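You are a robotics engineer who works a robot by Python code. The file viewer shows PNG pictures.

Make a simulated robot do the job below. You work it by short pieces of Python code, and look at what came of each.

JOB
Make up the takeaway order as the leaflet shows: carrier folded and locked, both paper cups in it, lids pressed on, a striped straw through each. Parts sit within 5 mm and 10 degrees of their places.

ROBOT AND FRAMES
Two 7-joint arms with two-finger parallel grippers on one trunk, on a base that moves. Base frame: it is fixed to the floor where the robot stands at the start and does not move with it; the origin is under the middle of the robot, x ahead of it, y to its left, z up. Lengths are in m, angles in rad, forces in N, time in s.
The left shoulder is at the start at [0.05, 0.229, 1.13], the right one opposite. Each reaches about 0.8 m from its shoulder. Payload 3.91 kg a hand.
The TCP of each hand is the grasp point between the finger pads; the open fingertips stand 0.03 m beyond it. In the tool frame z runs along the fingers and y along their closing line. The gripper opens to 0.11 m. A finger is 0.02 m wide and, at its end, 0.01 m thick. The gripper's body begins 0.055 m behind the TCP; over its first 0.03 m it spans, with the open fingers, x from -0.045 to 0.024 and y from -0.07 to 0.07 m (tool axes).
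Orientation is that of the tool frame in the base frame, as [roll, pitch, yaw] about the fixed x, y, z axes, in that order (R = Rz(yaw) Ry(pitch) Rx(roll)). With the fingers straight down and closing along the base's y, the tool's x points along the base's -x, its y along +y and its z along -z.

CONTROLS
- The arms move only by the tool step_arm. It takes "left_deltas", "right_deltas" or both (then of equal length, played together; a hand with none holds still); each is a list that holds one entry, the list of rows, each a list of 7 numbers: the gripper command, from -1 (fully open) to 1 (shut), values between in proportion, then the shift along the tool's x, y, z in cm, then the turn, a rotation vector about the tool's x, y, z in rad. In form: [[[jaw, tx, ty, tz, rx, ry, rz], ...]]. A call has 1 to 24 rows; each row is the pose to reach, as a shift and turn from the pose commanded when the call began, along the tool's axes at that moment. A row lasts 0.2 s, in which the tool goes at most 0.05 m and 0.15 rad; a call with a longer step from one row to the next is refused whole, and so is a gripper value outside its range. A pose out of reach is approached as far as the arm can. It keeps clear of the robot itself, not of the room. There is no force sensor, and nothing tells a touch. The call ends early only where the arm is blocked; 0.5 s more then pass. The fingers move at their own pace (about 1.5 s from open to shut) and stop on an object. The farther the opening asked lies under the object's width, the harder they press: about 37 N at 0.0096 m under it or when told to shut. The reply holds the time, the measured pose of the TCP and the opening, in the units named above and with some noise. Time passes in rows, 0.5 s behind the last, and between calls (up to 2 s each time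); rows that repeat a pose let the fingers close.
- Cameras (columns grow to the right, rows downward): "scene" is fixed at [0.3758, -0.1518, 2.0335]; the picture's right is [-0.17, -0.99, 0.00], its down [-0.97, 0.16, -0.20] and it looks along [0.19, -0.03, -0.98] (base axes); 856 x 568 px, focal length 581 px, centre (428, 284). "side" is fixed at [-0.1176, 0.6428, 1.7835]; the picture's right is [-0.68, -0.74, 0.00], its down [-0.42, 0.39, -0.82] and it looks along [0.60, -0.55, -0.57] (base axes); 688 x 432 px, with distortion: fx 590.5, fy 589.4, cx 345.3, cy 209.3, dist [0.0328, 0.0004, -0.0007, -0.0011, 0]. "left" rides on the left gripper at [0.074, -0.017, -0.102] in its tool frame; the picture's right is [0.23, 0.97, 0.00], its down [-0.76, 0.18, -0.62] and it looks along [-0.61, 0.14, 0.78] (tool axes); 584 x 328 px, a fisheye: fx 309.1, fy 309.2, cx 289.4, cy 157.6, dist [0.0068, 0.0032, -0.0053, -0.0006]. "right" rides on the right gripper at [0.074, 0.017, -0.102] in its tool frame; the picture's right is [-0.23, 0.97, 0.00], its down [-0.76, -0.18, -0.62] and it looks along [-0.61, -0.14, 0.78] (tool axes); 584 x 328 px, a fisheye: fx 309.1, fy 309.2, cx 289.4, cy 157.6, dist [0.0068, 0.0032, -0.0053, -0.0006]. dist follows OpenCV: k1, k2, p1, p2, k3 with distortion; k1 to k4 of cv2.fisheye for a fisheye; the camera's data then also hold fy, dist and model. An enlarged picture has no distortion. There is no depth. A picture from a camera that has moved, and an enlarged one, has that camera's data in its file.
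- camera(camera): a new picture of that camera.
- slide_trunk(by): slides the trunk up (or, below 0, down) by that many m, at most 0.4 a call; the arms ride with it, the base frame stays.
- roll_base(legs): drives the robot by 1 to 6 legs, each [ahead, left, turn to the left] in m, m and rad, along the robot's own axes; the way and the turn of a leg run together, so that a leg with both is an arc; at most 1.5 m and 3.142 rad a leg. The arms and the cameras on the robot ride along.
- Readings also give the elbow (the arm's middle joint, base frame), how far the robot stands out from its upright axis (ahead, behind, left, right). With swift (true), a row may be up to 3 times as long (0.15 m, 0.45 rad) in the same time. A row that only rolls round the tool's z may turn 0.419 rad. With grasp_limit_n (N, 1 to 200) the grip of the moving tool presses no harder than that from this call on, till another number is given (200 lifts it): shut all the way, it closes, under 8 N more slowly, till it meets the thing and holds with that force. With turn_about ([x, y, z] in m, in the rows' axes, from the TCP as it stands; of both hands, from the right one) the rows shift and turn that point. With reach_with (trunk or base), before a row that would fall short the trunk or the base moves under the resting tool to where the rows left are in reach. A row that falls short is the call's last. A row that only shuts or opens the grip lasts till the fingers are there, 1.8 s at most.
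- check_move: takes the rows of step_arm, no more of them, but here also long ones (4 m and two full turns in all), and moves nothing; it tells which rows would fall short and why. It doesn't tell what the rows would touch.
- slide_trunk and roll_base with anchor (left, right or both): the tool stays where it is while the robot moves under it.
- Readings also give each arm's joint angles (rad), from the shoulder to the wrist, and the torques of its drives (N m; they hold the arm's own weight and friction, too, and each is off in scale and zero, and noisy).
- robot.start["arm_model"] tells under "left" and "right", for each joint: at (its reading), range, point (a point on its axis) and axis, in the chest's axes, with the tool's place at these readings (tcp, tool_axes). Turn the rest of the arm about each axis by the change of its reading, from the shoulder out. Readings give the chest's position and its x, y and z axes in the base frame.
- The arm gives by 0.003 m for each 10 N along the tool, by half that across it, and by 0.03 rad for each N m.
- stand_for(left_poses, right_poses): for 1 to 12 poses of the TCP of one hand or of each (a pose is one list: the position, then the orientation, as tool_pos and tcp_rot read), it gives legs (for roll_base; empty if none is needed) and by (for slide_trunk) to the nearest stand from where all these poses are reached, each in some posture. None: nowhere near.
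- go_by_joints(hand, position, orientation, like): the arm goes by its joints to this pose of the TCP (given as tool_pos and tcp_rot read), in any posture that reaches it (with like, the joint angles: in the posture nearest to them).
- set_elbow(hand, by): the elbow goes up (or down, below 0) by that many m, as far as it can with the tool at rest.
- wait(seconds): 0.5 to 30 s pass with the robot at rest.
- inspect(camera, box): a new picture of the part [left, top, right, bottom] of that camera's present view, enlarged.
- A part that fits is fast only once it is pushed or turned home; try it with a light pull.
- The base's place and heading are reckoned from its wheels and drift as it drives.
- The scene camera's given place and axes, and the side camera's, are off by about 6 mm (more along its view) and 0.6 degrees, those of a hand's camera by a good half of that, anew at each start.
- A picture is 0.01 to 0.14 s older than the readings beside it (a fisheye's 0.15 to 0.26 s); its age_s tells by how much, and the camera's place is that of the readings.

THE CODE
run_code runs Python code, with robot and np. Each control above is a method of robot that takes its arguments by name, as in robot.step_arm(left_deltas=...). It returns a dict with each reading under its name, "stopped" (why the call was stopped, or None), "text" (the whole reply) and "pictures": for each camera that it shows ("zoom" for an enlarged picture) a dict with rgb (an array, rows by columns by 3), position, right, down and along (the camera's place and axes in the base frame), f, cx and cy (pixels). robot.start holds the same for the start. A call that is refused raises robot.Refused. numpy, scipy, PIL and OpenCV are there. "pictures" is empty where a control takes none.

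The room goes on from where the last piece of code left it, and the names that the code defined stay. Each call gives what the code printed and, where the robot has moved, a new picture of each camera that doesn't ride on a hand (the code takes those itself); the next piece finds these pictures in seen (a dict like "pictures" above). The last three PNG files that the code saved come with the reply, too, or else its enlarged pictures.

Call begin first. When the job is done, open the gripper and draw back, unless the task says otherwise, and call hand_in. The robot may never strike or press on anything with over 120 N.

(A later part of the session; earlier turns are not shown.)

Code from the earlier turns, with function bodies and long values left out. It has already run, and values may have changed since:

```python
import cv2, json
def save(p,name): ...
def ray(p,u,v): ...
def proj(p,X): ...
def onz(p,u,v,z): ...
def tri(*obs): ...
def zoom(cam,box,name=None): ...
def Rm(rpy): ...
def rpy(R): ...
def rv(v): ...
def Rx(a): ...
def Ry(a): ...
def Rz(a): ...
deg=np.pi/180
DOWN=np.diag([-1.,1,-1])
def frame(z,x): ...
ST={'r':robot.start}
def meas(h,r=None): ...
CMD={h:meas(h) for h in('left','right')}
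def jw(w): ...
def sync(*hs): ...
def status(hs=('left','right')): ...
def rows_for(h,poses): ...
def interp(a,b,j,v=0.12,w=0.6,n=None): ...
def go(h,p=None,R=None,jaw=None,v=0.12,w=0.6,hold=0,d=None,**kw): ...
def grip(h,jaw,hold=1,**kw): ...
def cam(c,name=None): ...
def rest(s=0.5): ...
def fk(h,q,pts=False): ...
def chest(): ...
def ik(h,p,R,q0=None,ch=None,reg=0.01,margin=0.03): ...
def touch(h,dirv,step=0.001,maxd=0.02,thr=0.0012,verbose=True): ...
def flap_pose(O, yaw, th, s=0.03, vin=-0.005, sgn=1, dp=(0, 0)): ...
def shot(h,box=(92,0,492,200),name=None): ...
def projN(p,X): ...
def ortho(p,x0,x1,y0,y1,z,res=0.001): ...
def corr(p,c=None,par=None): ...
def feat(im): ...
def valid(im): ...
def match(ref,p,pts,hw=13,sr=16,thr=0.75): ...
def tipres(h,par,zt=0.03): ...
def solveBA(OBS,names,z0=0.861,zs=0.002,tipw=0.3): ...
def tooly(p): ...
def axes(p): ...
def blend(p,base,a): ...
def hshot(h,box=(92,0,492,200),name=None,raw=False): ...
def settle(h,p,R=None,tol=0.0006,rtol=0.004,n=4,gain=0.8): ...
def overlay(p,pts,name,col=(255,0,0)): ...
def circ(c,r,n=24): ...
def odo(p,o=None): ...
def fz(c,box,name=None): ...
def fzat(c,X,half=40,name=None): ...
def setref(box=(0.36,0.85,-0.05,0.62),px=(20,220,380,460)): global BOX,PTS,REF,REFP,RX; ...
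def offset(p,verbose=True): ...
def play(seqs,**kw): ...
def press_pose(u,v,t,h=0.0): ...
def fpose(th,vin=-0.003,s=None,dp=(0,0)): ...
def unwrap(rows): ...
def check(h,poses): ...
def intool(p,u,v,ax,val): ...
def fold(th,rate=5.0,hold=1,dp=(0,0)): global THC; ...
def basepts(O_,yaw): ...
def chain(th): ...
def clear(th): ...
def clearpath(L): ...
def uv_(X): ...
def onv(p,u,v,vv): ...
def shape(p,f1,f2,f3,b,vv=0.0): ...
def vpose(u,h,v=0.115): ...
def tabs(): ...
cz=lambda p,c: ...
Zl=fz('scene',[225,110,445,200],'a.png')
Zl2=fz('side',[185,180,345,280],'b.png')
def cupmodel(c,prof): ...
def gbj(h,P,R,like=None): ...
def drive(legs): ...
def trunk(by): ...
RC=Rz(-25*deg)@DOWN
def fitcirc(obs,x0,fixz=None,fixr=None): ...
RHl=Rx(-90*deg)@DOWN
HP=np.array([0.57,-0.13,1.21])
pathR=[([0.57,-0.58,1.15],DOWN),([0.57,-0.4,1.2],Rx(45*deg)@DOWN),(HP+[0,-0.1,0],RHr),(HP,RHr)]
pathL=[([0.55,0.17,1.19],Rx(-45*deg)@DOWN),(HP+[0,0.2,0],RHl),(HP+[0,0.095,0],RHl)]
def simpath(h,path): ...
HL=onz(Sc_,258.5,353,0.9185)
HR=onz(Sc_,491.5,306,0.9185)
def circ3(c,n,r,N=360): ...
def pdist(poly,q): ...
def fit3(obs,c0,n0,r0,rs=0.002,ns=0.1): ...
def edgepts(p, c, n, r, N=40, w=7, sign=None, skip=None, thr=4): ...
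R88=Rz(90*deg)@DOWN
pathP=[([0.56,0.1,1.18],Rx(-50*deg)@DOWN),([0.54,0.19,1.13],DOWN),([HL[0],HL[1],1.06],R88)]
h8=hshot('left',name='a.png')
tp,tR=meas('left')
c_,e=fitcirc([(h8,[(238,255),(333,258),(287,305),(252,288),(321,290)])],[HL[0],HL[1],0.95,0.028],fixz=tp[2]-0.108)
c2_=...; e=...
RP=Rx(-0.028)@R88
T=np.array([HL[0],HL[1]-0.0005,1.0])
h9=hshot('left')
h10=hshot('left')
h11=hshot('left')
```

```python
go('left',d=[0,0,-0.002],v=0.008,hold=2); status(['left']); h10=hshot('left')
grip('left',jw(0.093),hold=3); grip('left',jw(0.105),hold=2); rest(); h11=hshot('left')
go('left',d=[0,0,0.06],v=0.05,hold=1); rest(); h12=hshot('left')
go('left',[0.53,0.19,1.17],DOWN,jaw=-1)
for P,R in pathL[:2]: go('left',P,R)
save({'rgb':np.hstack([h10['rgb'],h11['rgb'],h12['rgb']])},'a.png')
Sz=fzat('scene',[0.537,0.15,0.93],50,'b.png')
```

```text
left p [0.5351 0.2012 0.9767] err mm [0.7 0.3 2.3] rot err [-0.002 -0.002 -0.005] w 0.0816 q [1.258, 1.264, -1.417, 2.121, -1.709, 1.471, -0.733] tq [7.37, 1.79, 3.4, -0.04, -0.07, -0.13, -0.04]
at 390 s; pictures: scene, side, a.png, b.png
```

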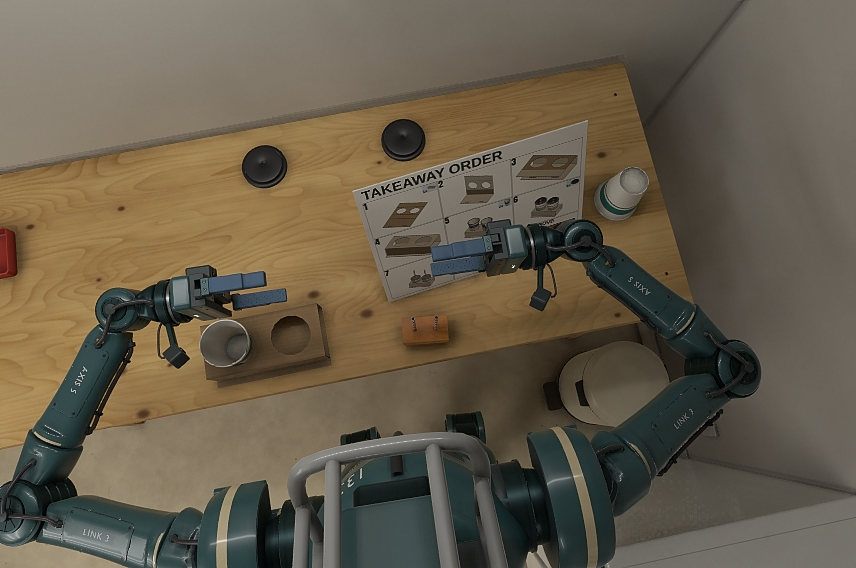

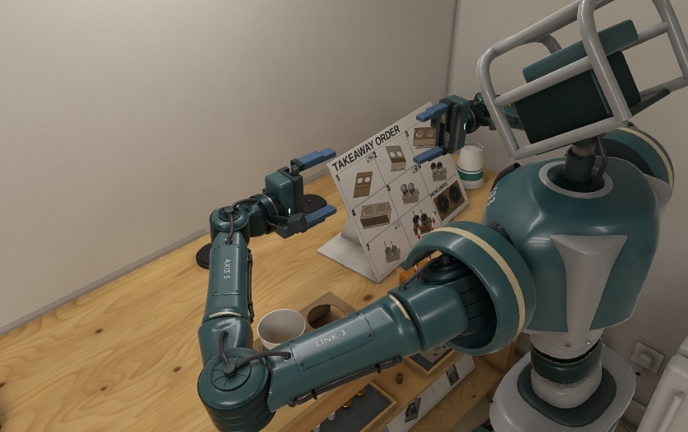

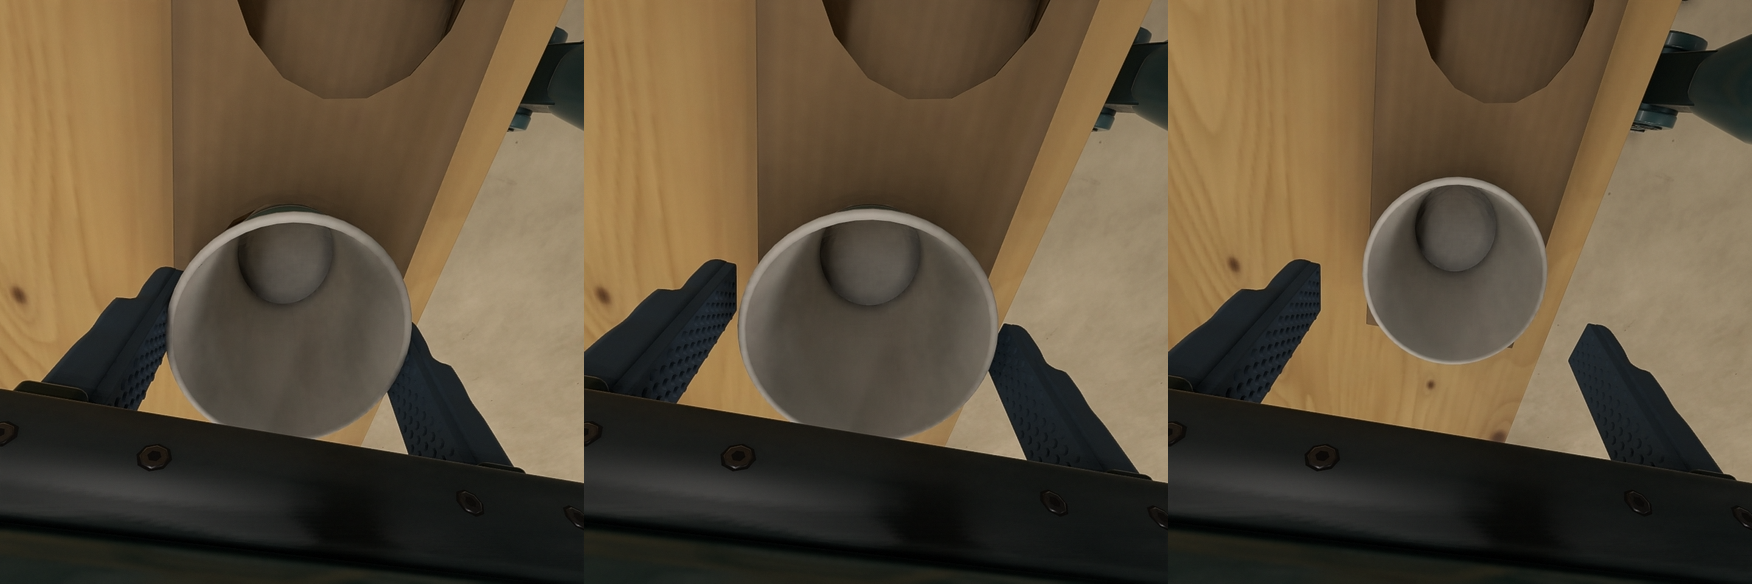

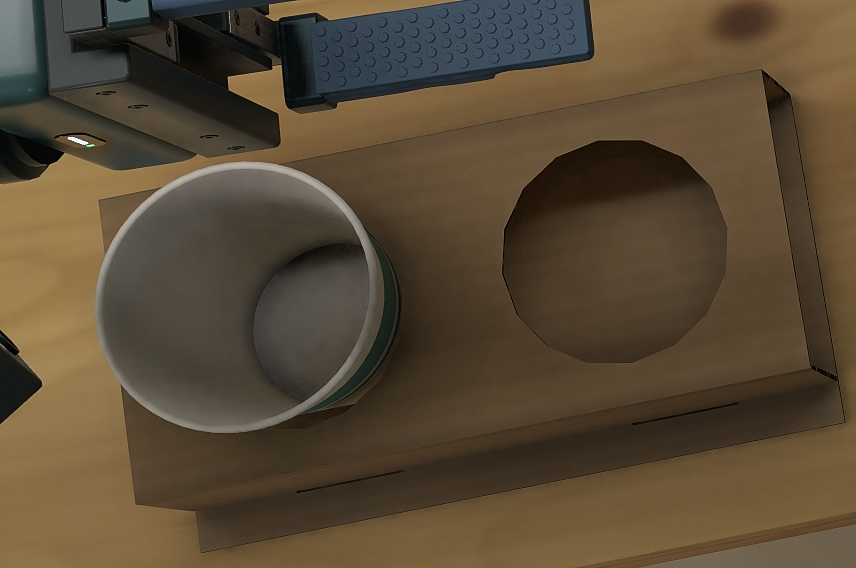

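```python
c0=np.array([HL[0],HL[1],0.971])
for it in range(2):
    ob=[(p_,edgepts(p_,c0,[0,0,1],0.0445,w=8 if it==0 else 3,sign=-1,skip=sk)) for p_,sk in((h11,lambda q:q[1]>400),(h12,None),(Sz,None))]
    c_,e=fitcirc(ob[:2],[*c0,0.0445]); c0=c_[:3]
print(c_,e,[len(o[1]) for o in ob])
for p_,L in ob:
    Q=np.array([onz(p_,u,v,c_[2])[:2] for u,v in L]); el=cv2.fitEllipse((Q*1000).astype(np.float32)); print(np.round(el[0],1),np.round(el[1],1))
for P,R in [([0.57,-0.4,1.2],Rx(45*deg)@DOWN),([0.57,-0.58,1.15],DOWN),([0.64,-0.61,1.08],RC)]: go('right',P,R,jaw=-1)
rest(); c1=hshot('right')
go('right',[0.715,-0.62,1.05],RC,hold=2); rest(); c2=hshot('right')
save({'rgb':np.hstack([c1['rgb'],c2['rgb']])},'a.png')
```

```text
[0.5369 0.2033 0.9677 0.0457] 1.11 [18, 31, 21]
[536.3 204.5] [91.6 94.6]
[537.2 203.2] [90.2 93.4]
[537.9 203. ] [89.2 90.5]
at 398 s; pictures: scene, side, a.png
```

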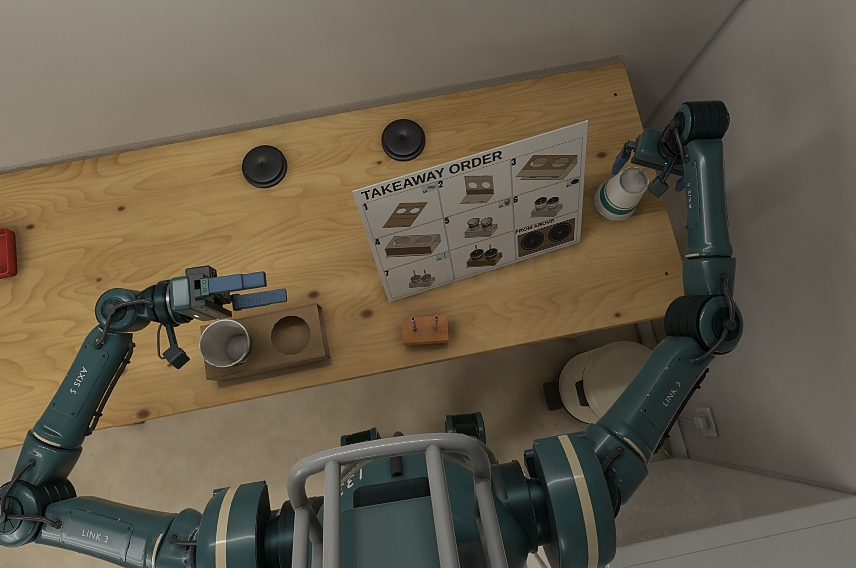

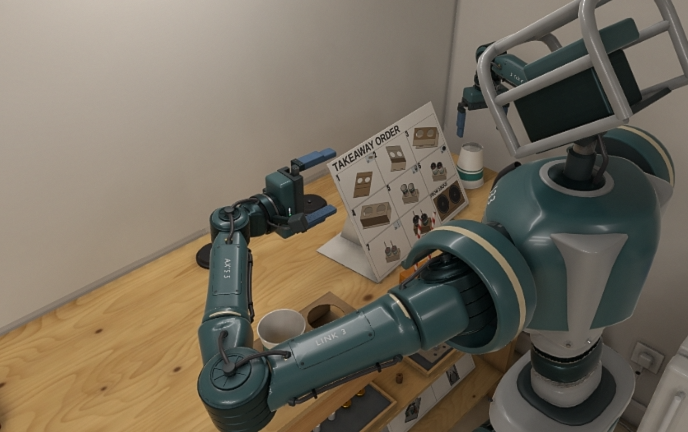

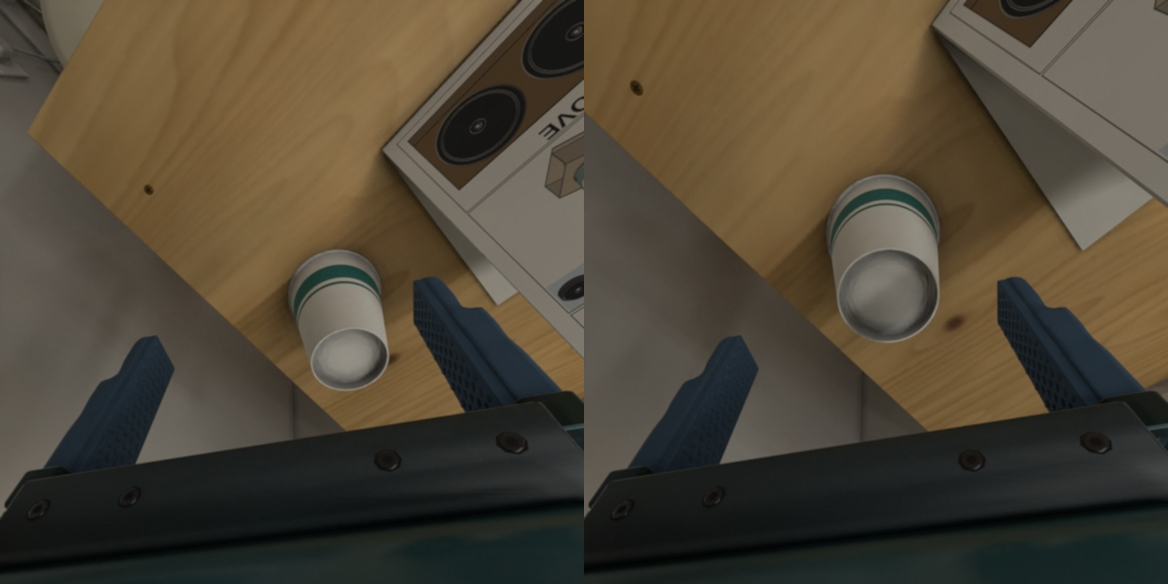

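```python
top,e=fitcirc([(c1,[(310,364),(389,354),(350,327),(349,391)]),(c2,[(253,298),(355,292),(304,248),(304,343)])],[0.728,-0.62,0.97,0.029]); print(top,e)
CUP=top[:2]-[0.0005,0]
go('right',[*CUP,1.02],RC,jaw=jw(0.09),v=0.06,hold=1); print(settle('right',[*CUP,1.02],RC,n=2))
go('right',d=[0,0,top[2]-0.009-1.02],v=0.05,hold=1); status(['right'])
grip('right',jw(0.076),hold=1)
print(grip('right',1.0,hold=14,grasp_limit_n=3))
go('right',d=[0,0,0.02],v=0.02,hold=2); rest(1.0); status(['right'])
c3=hshot('right',(170,0,450,180),name='a.png'); Dz=fz('side',[430,120,520,200],'b.png')
```

```text
[ 0.73   -0.6182  0.9662  0.0298] 0.27
[-0.6656  0.9751  1.3   ]
right p [ 0.7295 -0.62    0.9554] err mm [-1.   0.5 -1.1] rot err [0.005 0.002 0.002] w 0.0902 q [1.239, 0.808, -1.1, 0.637, -1.885, 1.527, -2.911] tq [14.56, 3.59, 3.91, 1.72, 0.0, 0.01, -0.04]
0.0638
right p [ 0.7297 -0.6208  0.9759] err mm [-0.8 -0.3 -0.6] rot err [0.005 0.002 0.002] w 0.0638 q [1.274, 0.822, -1.101, 0.661, -1.888, 1.567, -2.901] tq [14.24, 3.11, 3.95, 1.6, 0.02, 0.03, -0.05]
at 410 s; pictures: scene, side, a.png, b.png
```

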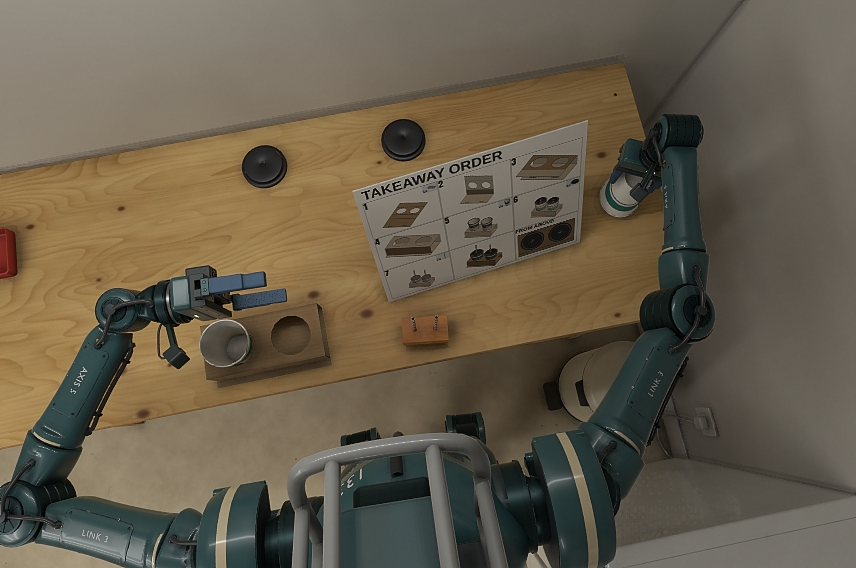

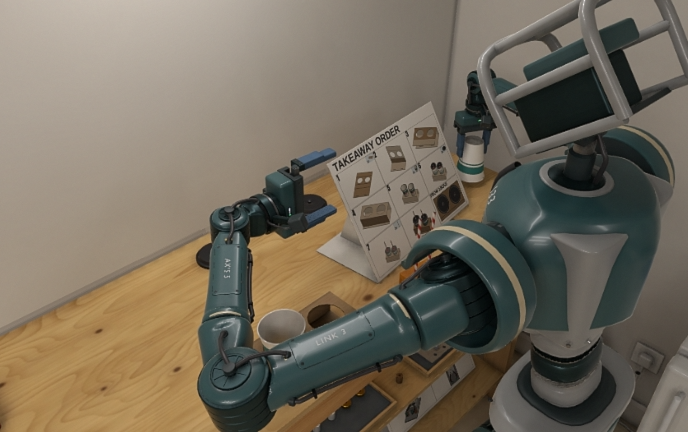

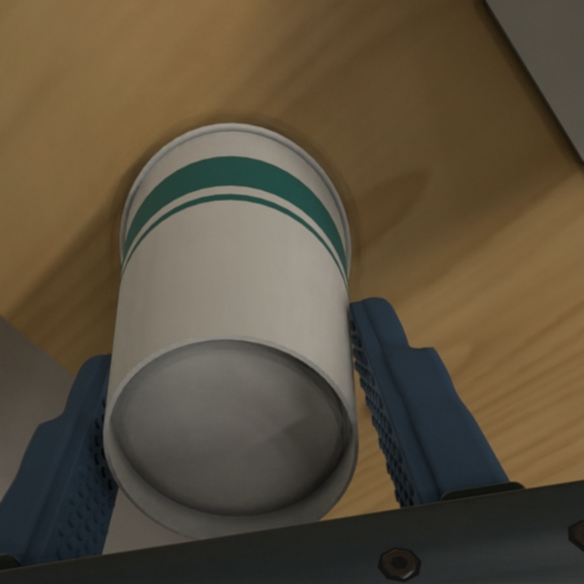

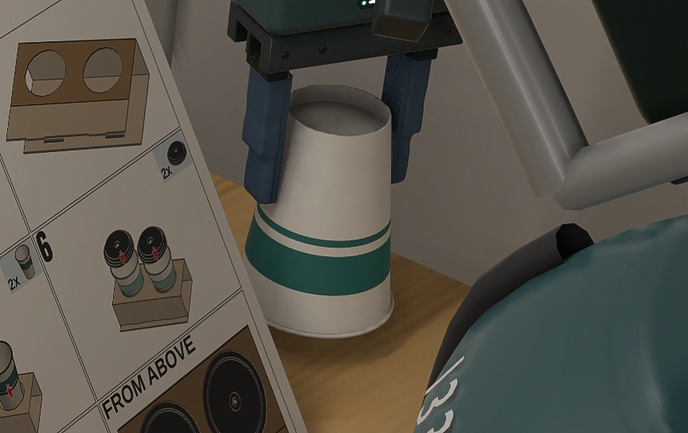

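```python
pr2=[([0.72,-0.62,1.07],RC)]+pathR
t=check('right',pr2); print(t)
if 'every row' in t:
    for P,R in pr2: go('right',P,R,v=0.1,w=0.4); print(ST['r']['right_gripper_width'],ST['r']['right_elbow'])
    rest(); status(); h1=hshot('left')
    tp,tR=meas('right'); T=tp+tR@[0,0,0.1015]; print(T)
    go('left',T+[0,0.045,0],RHl,v=0.06,hold=1); print(settle('left',T+[0,0.045,0],RHl,n=2)); rest(); h1b=hshot('left')
    save({'rgb':np.hstack([h1['rgb'],h1b['rgb']])},'a.png'); Sz=fzat('scene',HP+[0,0.08,0],60,'c.png')
```

```text
every row is in reach
0.0638 [0.4295, -0.5612, 1.2099]
0.0638 [0.2945, -0.6311, 1.228]
0.0638 [0.3099, -0.6274, 1.2139]
0.0638 [0.3447, -0.6057, 1.1504]
0.0638 [0.4105, -0.5586, 1.1309]
left p [0.571  0.0703 1.2082] err mm [ 1.   0.3 -1.8] rot err [ 0.002  0.001 -0.005] w 0.1099 q [1.038, 1.253, -1.005, 1.934, -0.208, 0.96, -3.009] tq [7.95, 3.78, 4.17, -0.03, 0.73, -0.13, -0.03]
right p [ 0.5713 -0.1291  1.2125] err mm [1.3 0.9 2.5] rot err [-0.001  0.004  0.003] w 0.0638 q [1.026, 0.881, -0.969, 2.049, -0.695, 0.602, -2.597] tq [10.57, 2.64, 6.42, 1.31, 0.53, -0.43, -0.04]
[ 0.571  -0.0276  1.2124]
[ 0.4364 -1.3004 -1.3222]
at 424 s; pictures: scene, side, a.png, c.png
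```

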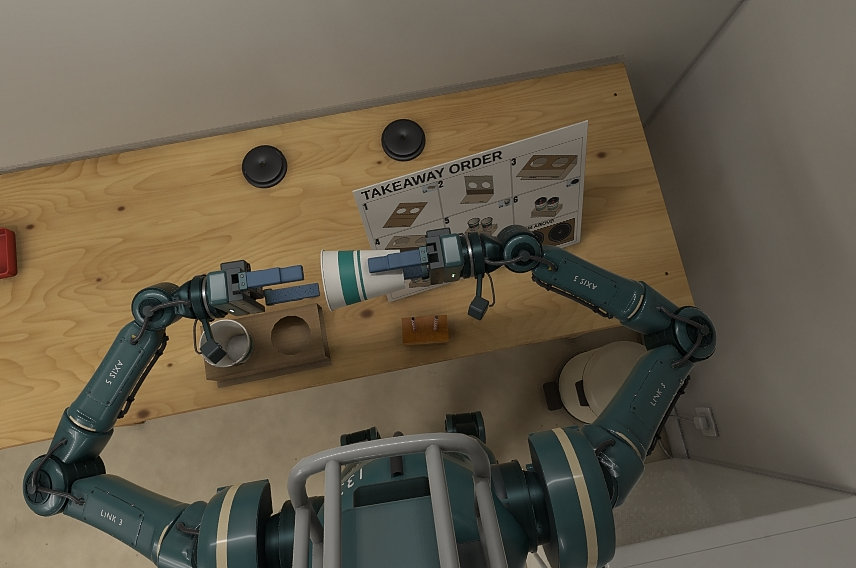

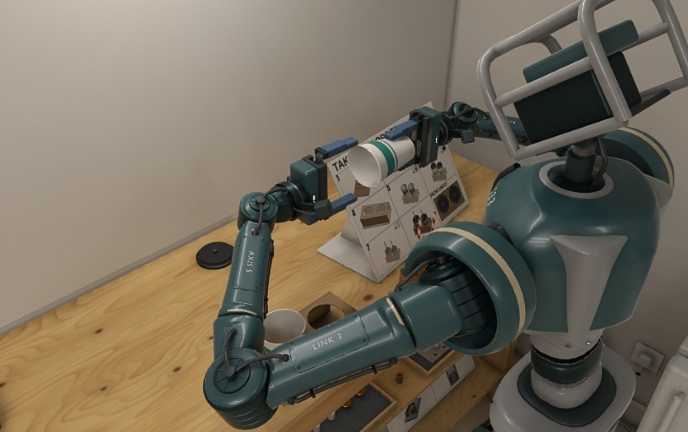

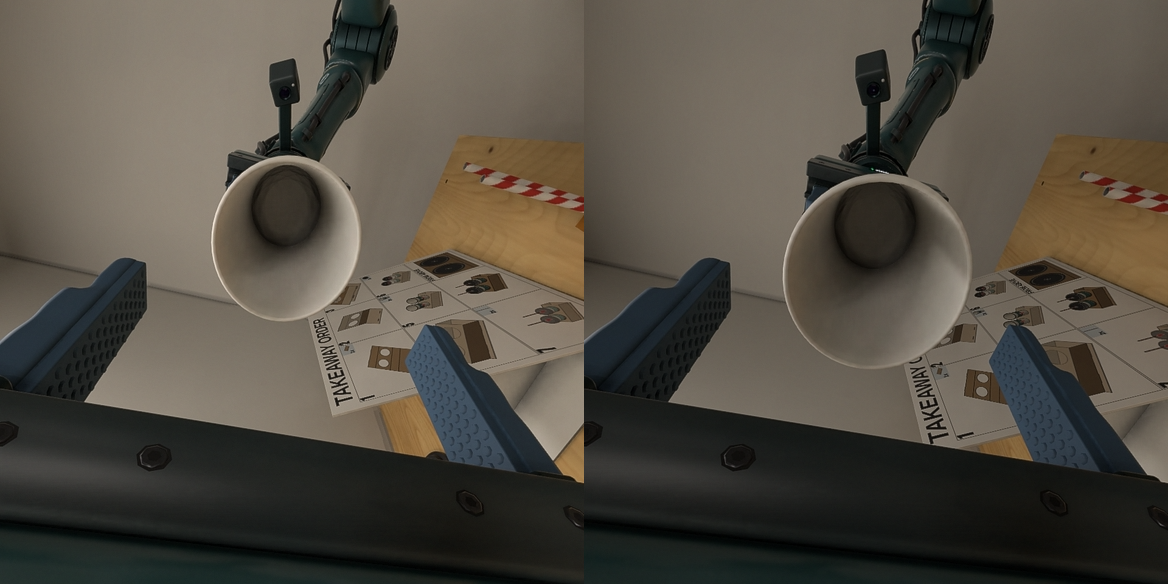

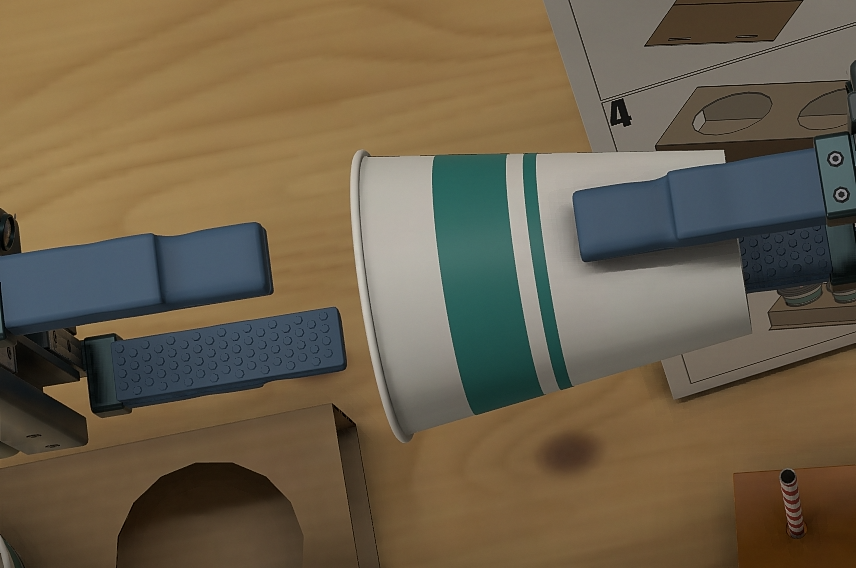

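```python
T=np.array([0.5698,-0.0305,1.2122])
go('left',CMD['left'][0]+(T-meas('left')[0]),v=0.03,hold=2); print(settle('left',T,RHl,n=2)); rest(); h2=hshot('left')
grip('left',jw(0.095),hold=1)
w=grip('left',1.0,hold=12,grasp_limit_n=3); print(w,ST['r']['right_gripper_width'])
if 0.076<w<0.09:
    print(grip('right',jw(0.068),hold=3),ST['r']['left_gripper_width'])
    print(grip('right',jw(0.085),hold=3),ST['r']['left_gripper_width'])
    go('right',d=[0,-0.09,0],v=0.06,hold=1); rest(); print(ST['r']['left_gripper_width'])
h7=hshot('left'); save({'rgb':np.hstack([h2['rgb'],h7['rgb']])},'a.png'); Sz=fzat('scene',HP+[0,0.06,0],60,'c.png')
```

```text
[ 0.5 -0.4 -0.3]
0.083 0.063
0.0681 0.0833
0.0849 0.0833
0.0833
at 438 s; pictures: scene, side, a.png, c.png
```

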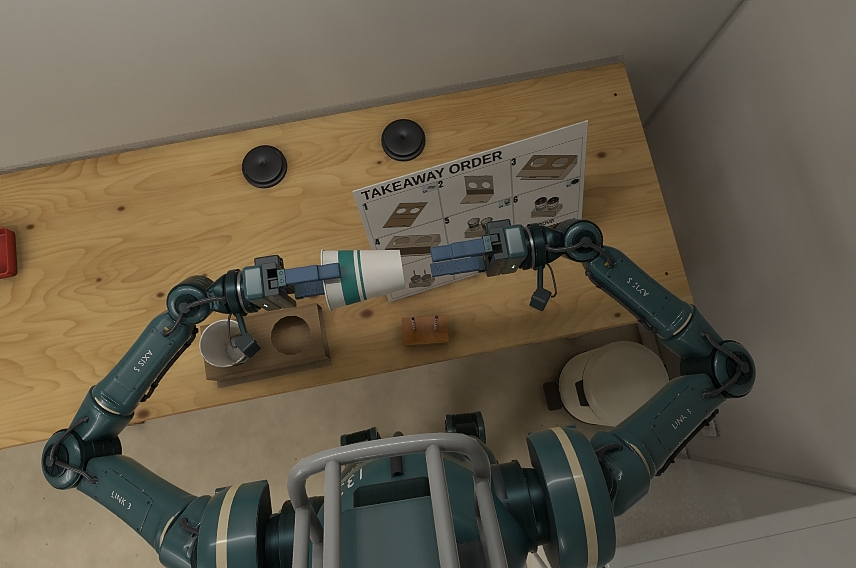

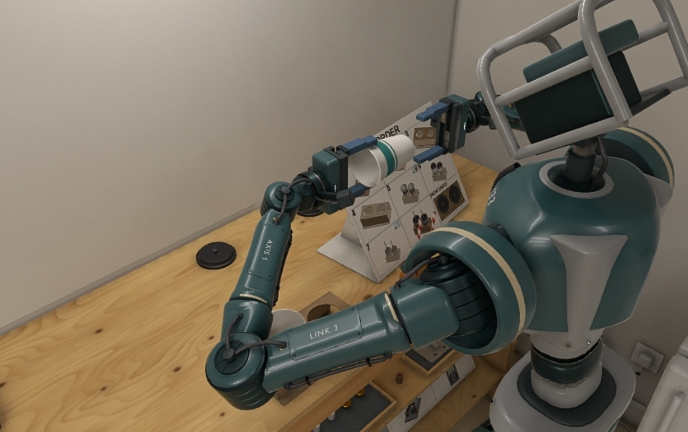

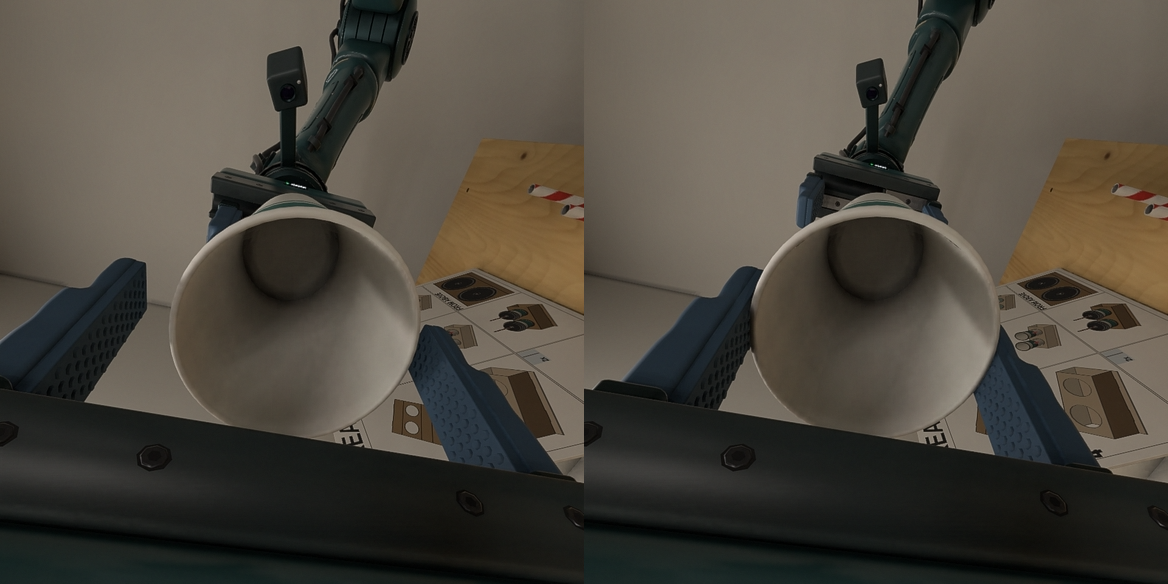

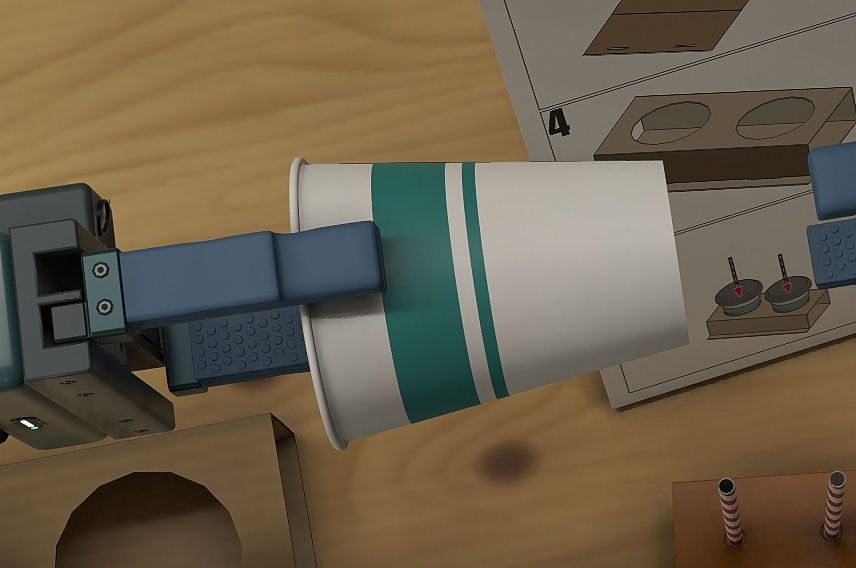

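```python
pathP=[([0.56,0.07,1.19],Rx(-50*deg)@DOWN),([0.54,0.09,1.13],DOWN),([HR[0],HR[1],1.11],R88),([HR[0],HR[1],1.06],R88)]
t=check('left',pathP+[([HR[0],HR[1],0.978],R88)]); print(t)
for P,R in pathP: go('left',P,R,v=0.08,w=0.4); print(ST['r']['left_gripper_width'])
print(settle('left',*pathP[-1],n=2)); rest(); status(['left']); print(ST['r']['left_elbow'])
h8=hshot('left'); overlay(h8,circ(HL,0.0385)+circ(HR,0.0385),'a.png');
```

```text
every row is in reach
0.0835
0.0835
0.0835
0.0835
[-0.5276 -0.782  -1.4   ]
left p [0.5403 0.0905 1.0612] err mm [1.5 1.6 0.5] rot err [-0.003 -0.    -0.001] w 0.0835 q [1.62, 0.927, -1.513, 2.149, -1.494, 1.628, -0.353] tq [9.18, -0.1, 3.71, -1.13, -0.05, -0.03, -0.06]
[0.4152, 0.3627, 1.2296]
at 452 s; pictures: scene, side, a.png
```

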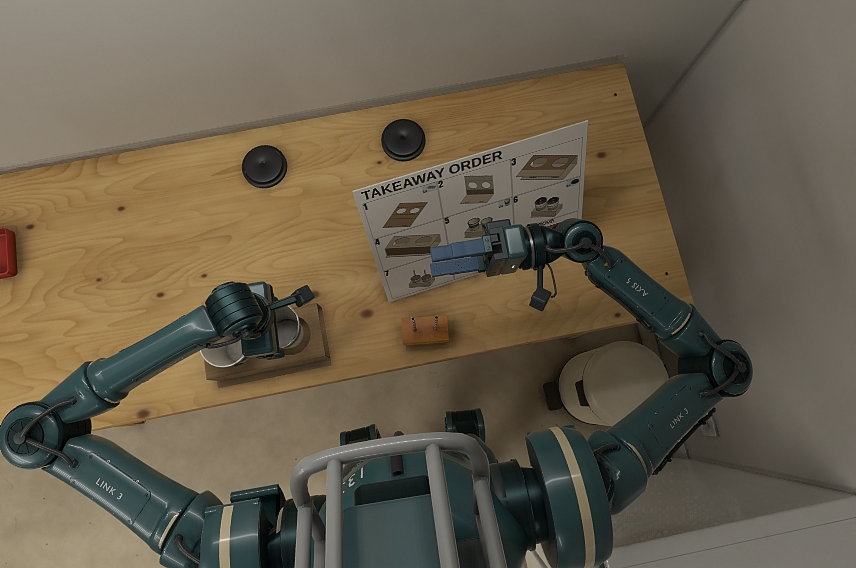

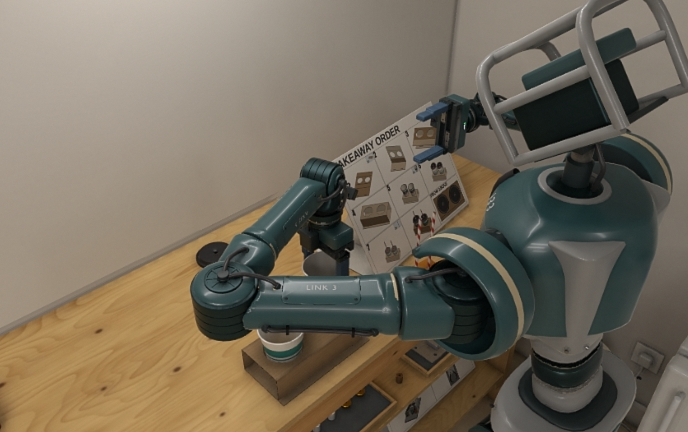

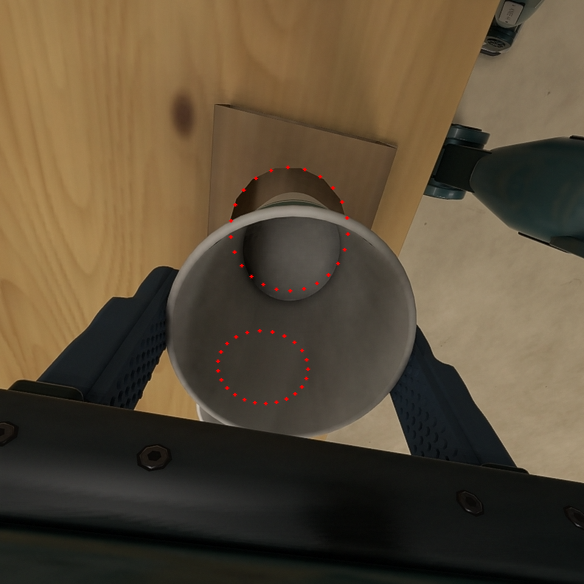

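```python
RP=Ry(-0.02)@Rx(-0.008)@R88; T=np.array([HR[0]+0.0012,HR[1],1.0])
go('left',T+[0,0,0.045],RP,v=0.04,hold=1)
go('left',T,RP,v=0.04,hold=1); print(settle('left',T,RP,n=2)); status(['left']); h9=hshot('left')
go('left',d=[0,0,-0.018],v=0.015,hold=1); status(['left'])
go('left',d=[0,0,0.9772-meas('left')[0][2]],v=0.008,hold=2); status(['left']); h10=hshot('left')
grip('left',jw(0.093),hold=3); grip('left',jw(0.105),hold=2); rest(); h11=hshot('left')
go('left',d=[0,0,0.07],v=0.05,hold=1); rest(); h12=hshot('left')
save({'rgb':np.hstack([h10['rgb'],h11['rgb'],h12['rgb']])},'a.png')
go('left',[0.5,0.33,1.17],DOWN,jaw=-1)
go('right',[0.5,-0.4,1.2],DOWN,jaw=-1); status()
SCUP=fzat('scene',[0.537,0.15,0.93],50,'b.png')
```

```text
[ 0.5724 -0.382   0.5   ]
left p [0.5404 0.0901 0.9995] err mm [ 0.3 -0.4  1.4] rot err [-0.002  0.005 -0.001] w 0.0833 q [1.492, 0.93, -1.587, 2.157, -1.669, 1.518, -0.347] tq [8.88, 0.49, 3.76, -0.6, -0.14, -0.15, -0.07]
left p [0.5395 0.0904 0.9792] err mm [-0.6 -0.1 -0.9] rot err [ 0.001  0.003 -0.001] w 0.0833 q [1.452, 0.93, -1.609, 2.15, -1.719, 1.485, -0.351] tq [9.02, 0.87, 3.41, 0.06, -0.1, -0.07, -0.06]
left p [0.5394 0.0905 0.9789] err mm [-0.7 -0.   0.8] rot err [-0.001  0.006  0.001] w 0.0833 q [1.449, 0.934, -1.609, 2.149, -1.721, 1.482, -0.354] tq [9.47, 0.45, 3.74, 0.15, -0.04, -0.01, -0.05]
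left p [0.501  0.3305 1.17  ] err mm [1.  0.5 0. ] rot err [0.002 0.004 0.001] w 0.1104 q [1.691, 1.513, -1.239, 1.951, -1.384, 1.988, -2.674] tq [5.56, -1.7, 3.67, -1.74, 0.04, 0.07, -0.01]
right p [ 0.5004 -0.3996  1.2002] err mm [0.4 0.4 0.2] rot err [ 0.003 -0.    -0.001] w 0.1102 q [1.77, 1.236, -1.185, 2.126, -1.183, 2.007, -2.14] tq [7.37, -1.26, 5.08, -2.54, 0.15, 0.03, -0.09]
at 470 s; pictures: scene, side, a.png, b.png
```

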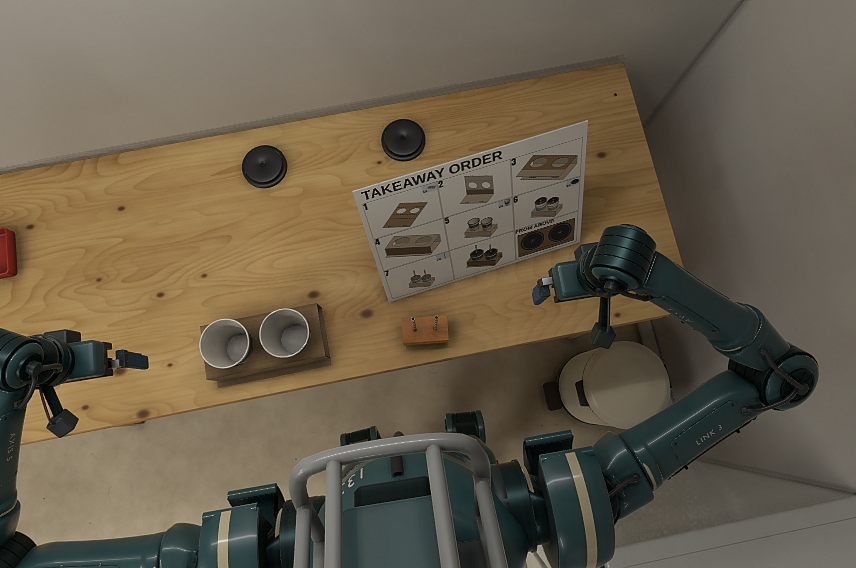

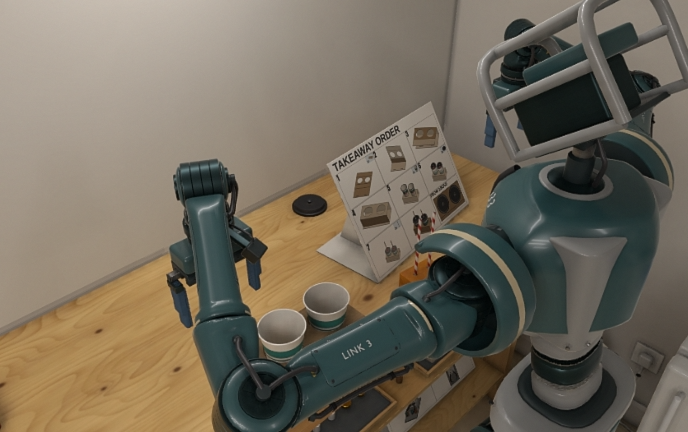

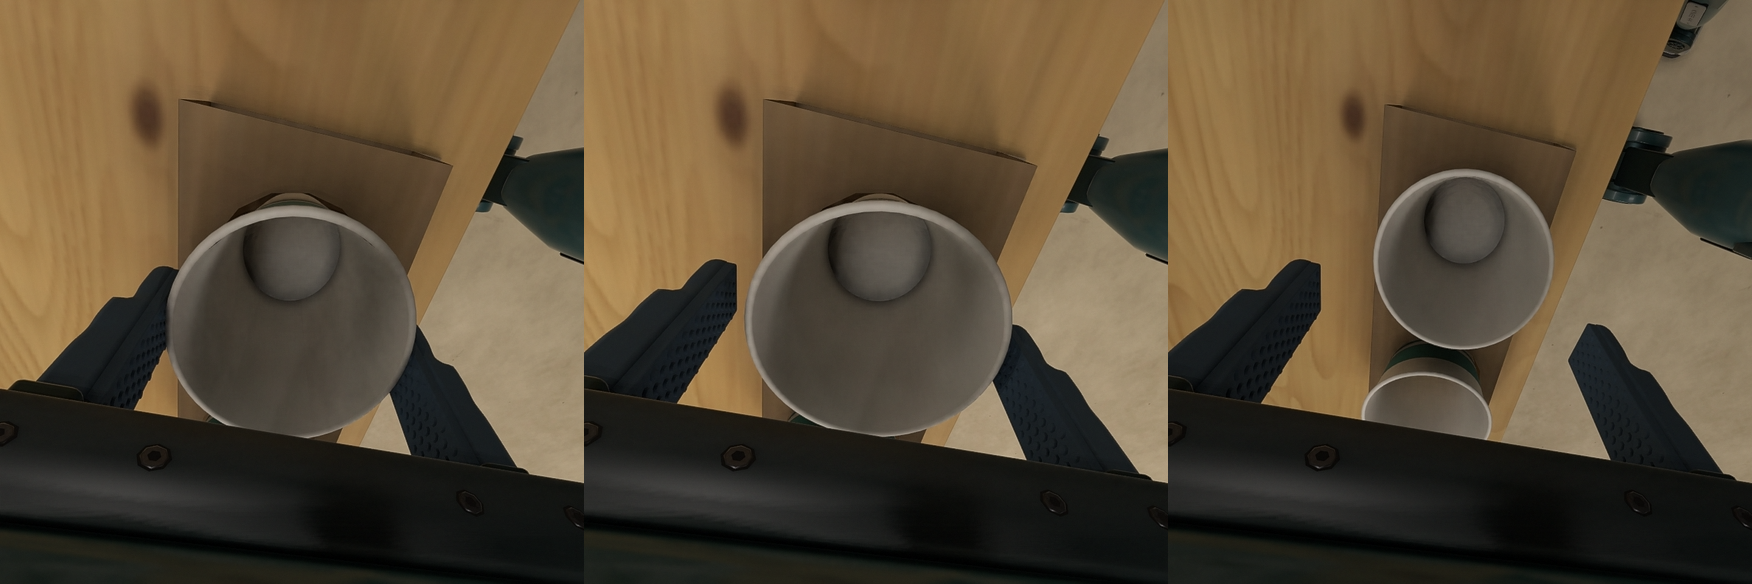

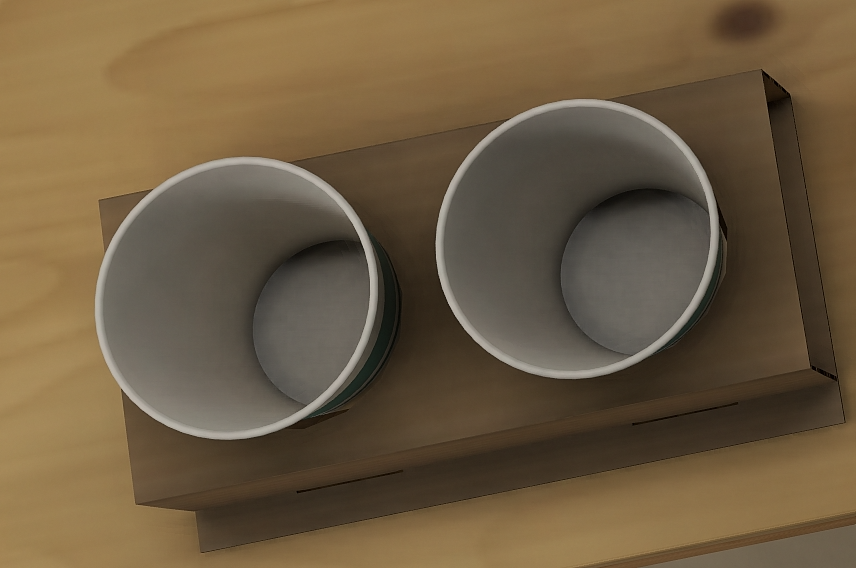

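```python
print('hole1',tri((Zl,149,321),(Zl2,130,311)),'hole2',tri((Zl,693,217),(Zl2,535,96)))
for nm,a,b in [('lid1',[(65,332),(243,330),(160,413)],[(47,335),(220,318),(125,388)]),('lid2',[(608,226),(780,222),(697,309)],[(460,118),(612,115),(535,160)])]:
    for z in (0.858,0.862): print(nm,'outer',fitcirc([(Zl,a),(Zl2,b)],[0.93,0.11 if nm=='lid1' else -0.19,z,0.048],fixz=z))
print('top1',fitcirc([(Zl,[(75,322),(221,320),(150,388),(148,251)]),(Zl2,[(56,312),(203,302),(128,355),(135,267)])],[0.92,0.11,0.875,0.04]))
print('back edge',onz(Zl,0,203,0.86),onz(Zl,856,50,0.86),'plate',onz(Zl2,563,306,0.862),onz(Zl2,672,226,0.862))
def tiltR(az,tau):
    z=np.array([np.sin(tau)*np.cos(az),np.sin(tau)*np.sin(az),-np.cos(tau)]); x=np.array([np.cos(tau)*np.cos(az),np.cos(tau)*np.sin(az),np.sin(tau)])
    return frame(z,x)
def cornerpose(c,R,h=0.8625):
    s=-1 if R[2,0]>0 else 1
    return np.array([c[0],c[1],h])-R@np.array([s*0.01,0,0.03])
LID1=np.array([0.921,0.110]); LID2=np.array([0.932,-0.192]); CORNER=np.array([0.736,-0.084,1.122])
def segd(a,b,p): t=np.clip((p-a)@(b-a)/((b-a)@(b-a)),0,1); return np.linalg.norm(a+t*(b-a)-p)
EDGE=[np.array([0.588,-0.103,0.86])*(1-s)+CORNER*s for s in np.linspace(0,1,8)]+[CORNER*(1-s)+np.array([0.798,-0.5,1.121])*s for s in np.linspace(0,1,15)]
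for hd,bx,by in [(-45,0.16,0.04),(-55,0.16,0.08),(-65,0.16,0.12)]:
    ch=(np.array([bx,by,1.2]),Rz(hd*deg))
    for az,tau in [(-60,35),(-75,40)]:
      for flip in (0,1):
        R=tiltR(az*deg,tau*deg)@Rz(np.pi*flip); P=cornerpose(LID2,R)
        q,e1,e2=ik('left',P,R,q0=[1.5,0.8,-1.5,0.8,-1.6,1.3,0.5-2.8*flip],ch=ch); pts=fk('left',q,True)[2]@ch[1].T+ch[0]
        print(hd,az,tau,flip,q.round(2),round(e1,3),round(e2,3),'elb',pts[3].round(2),'clear',round(min(segd(pts[3],pts[5],p_) for p_ in EDGE),3))
print(robot.stand_for(left_poses=[[0.921,0.11,0.895]+rpy(DOWN),cornerpose(LID2,tiltR(-75*deg,40*deg)).tolist()+rpy(tiltR(-75*deg,40*deg))])['text'])
```

```text
hole1 (array([0.9224, 0.1161, 0.8712]), array([0.0005, 0.0005])) hole2 (array([ 0.9357, -0.1904,  0.8708]), array([0.0001, 0.0001]))
lid1 outer (array([0.9216, 0.1168, 0.858 , 0.0491]), np.float64(0.68))
lid1 outer (array([0.9196, 0.1167, 0.862 , 0.0489]), np.float64(3.97))
lid2 outer (array([ 0.9344, -0.19  ,  0.858 ,  0.0486]), np.float64(1.85))
lid2 outer (array([ 0.9331, -0.1895,  0.862 ,  0.0488]), np.float64(5.97))
top1 (array([0.9231, 0.1162, 0.8717, 0.0403]), np.float64(1.14))
back edge [1.0109 0.1938 0.86  ] [ 1.0275 -0.2985  0.86  ] plate [ 0.7706 -0.0746  0.862 ] [ 0.7847 -0.1713  0.862 ]
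-45 -60 35 0 [ 1.24  0.6  -1.36  0.59 -1.51  0.77 -0.4 ] 0.0 0.0 elb [0.65 0.1  1.12] clear 0.096
-45 -60 35 1 [ 1.44  0.7  -1.94  0.93 -1.57  0.5  -2.97] 0.017 0.149 elb [0.66 0.12 1.16] clear 0.083
-45 -75 40 0 [ 1.21  0.51 -1.14  0.32 -1.31  0.89 -1.02] 0.0 0.001 elb [0.64 0.08 1.11] clear 0.108
-45 -75 40 1 [ 1.56  0.73 -2.24  1.07 -1.57  0.2  -2.97] 0.029 0.29 elb [0.67 0.14 1.19] clear 0.095
-55 -60 35 0 [ 1.2   0.83 -1.39  0.77 -1.53  0.73 -0.24] 0.0 0.0 elb [0.67 0.12 1.12] clear 0.107
-55 -60 35 1 [ 1.42  0.89 -1.89  0.98 -1.57  0.52 -2.97] 0.012 0.111 elb [0.68 0.13 1.16] clear 0.092
-55 -75 40 0 [ 1.11  0.8  -1.15  0.62 -1.32  0.81 -0.82] 0.0 0.0 elb [0.67 0.12 1.11] clear 0.13
-55 -75 40 1 [ 1.57  0.92 -2.24  1.12 -1.57  0.22 -2.97] 0.025 0.255 elb [0.69 0.14 1.19] clear 0.103
-65 -60 35 0 [ 1.17  1.04 -1.42  0.86 -1.51  0.68 -0.15] 0.0 0.0 elb [0.69 0.13 1.13] clear 0.111
-65 -60 35 1 [ 1.38  1.07 -1.83  1.01 -1.57  0.53 -2.97] 0.009 0.087 elb [0.7  0.14 1.16] clear 0.098
-65 -75 40 0 [ 1.02  1.01 -1.15  0.74 -1.26  0.74 -0.74] 0.0 0.0 elb [0.68 0.14 1.11] clear 0.137
-65 -75 40 1 [ 1.59  1.1  -2.24  1.15 -1.57  0.22 -2.97] 0.022 0.232 elb [0.7  0.15 1.19] clear 0.107
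legs: [[0.0, 0.075, 0.0], [0.0, 0.0, -1.047]]
by: -0.1
at 470 s; pictures: scene, side
```

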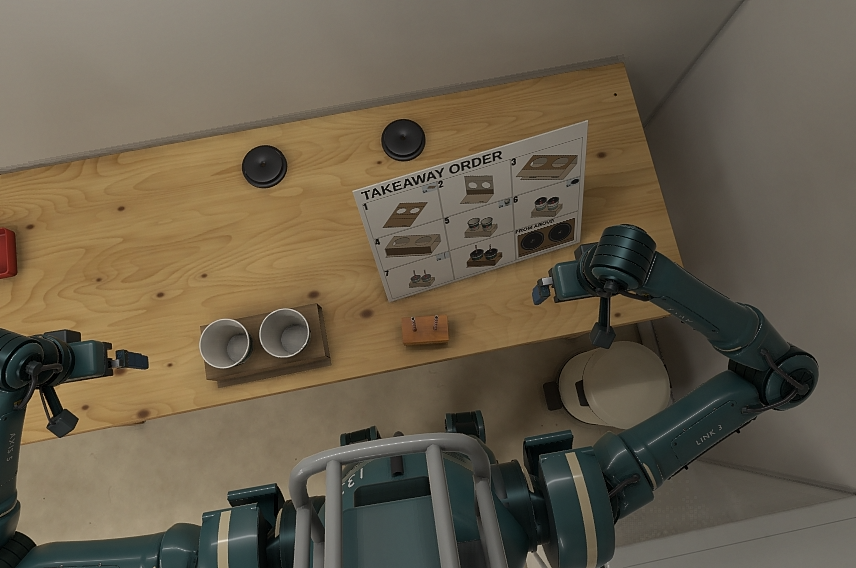

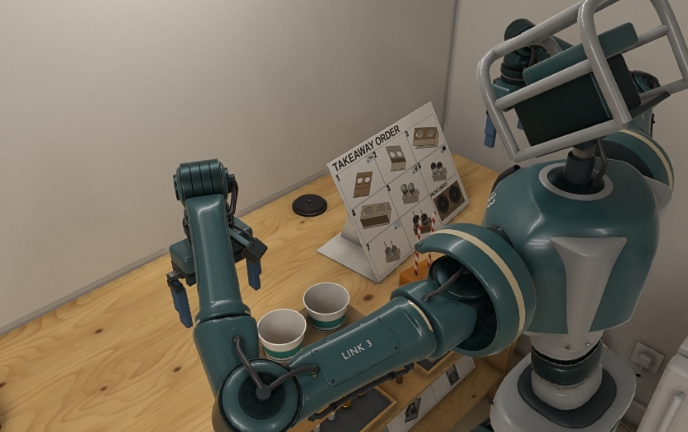

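```python
go('right',[0.45,-0.28,1.19],DOWN); status(['right']); print(ST['r']['right_elbow'])
drive([[-0.01,0.19,0]])
go('left',[0.62,0.36,1.16],Rz(-30*deg)@DOWN) if False else None
status()
r=robot.roll_base(legs=[[0,0,-0.5]]); ST['r']=r; sync(); print(r['stopped'],r['robot x, y, heading'],r['chest position'],r['stands out']); status()
```

```text
right p [ 0.4501 -0.2798  1.1916] err mm [0.1 0.2 1.6] rot err [-0.001  0.002 -0.001] w 0.1102 q [1.895, 0.929, -1.269, 2.318, -1.031, 1.829, -1.639] tq [9.01, -0.59, 4.79, -3.41, 0.1, 0.1, -0.1]
[0.4104, -0.5668, 1.2957]
None [0.1596, 0.0845, 0.016] [0.1575, 0.0834, 1.2261] [0.383, 0.295, 0.596, 0.531]
[]
left p [0.4876 0.5182 1.1706] err mm [0. 0. 0.] rot err [0. 0. 0.] w 0.1104 q [1.689, 1.515, -1.241, 1.953, -1.384, 1.984, -2.674] tq [5.11, -1.95, 3.4, -1.19, -0.08, 0.06, -0.02]
right p [ 0.438  -0.0925  1.1928] err mm [0. 0. 0.] rot err [0. 0. 0.] w 0.1102 q [1.895, 0.929, -1.267, 2.316, -1.028, 1.829, -1.639] tq [7.71, -0.51, 4.63, -3.06, 0.03, -0.03, -0.07]
None [0.1549, 0.0859, -0.484] [0.1581, 0.0841, 1.2258] [0.383, 0.295, 0.597, 0.53]
left p [0.6561 0.3073 1.1697] err mm [0. 0. 0.] rot err [0. 0. 0.] w 0.1104 q [1.689, 1.515, -1.241, 1.953, -1.384, 1.984, -2.674] tq [5.29, -1.02, 3.5, -1.18, 0.0, -0.1, -0.11]
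right p [ 0.3198 -0.2033  1.1933] err mm [0. 0. 0.] rot err [0. 0. 0.] w 0.1102 q [1.894, 0.929, -1.267, 2.316, -1.03, 1.829, -1.639] tq [8.64, -1.26, 4.38, -3.39, 0.05, 0.12, 0.0]
at 476 s; pictures: scene, side
```

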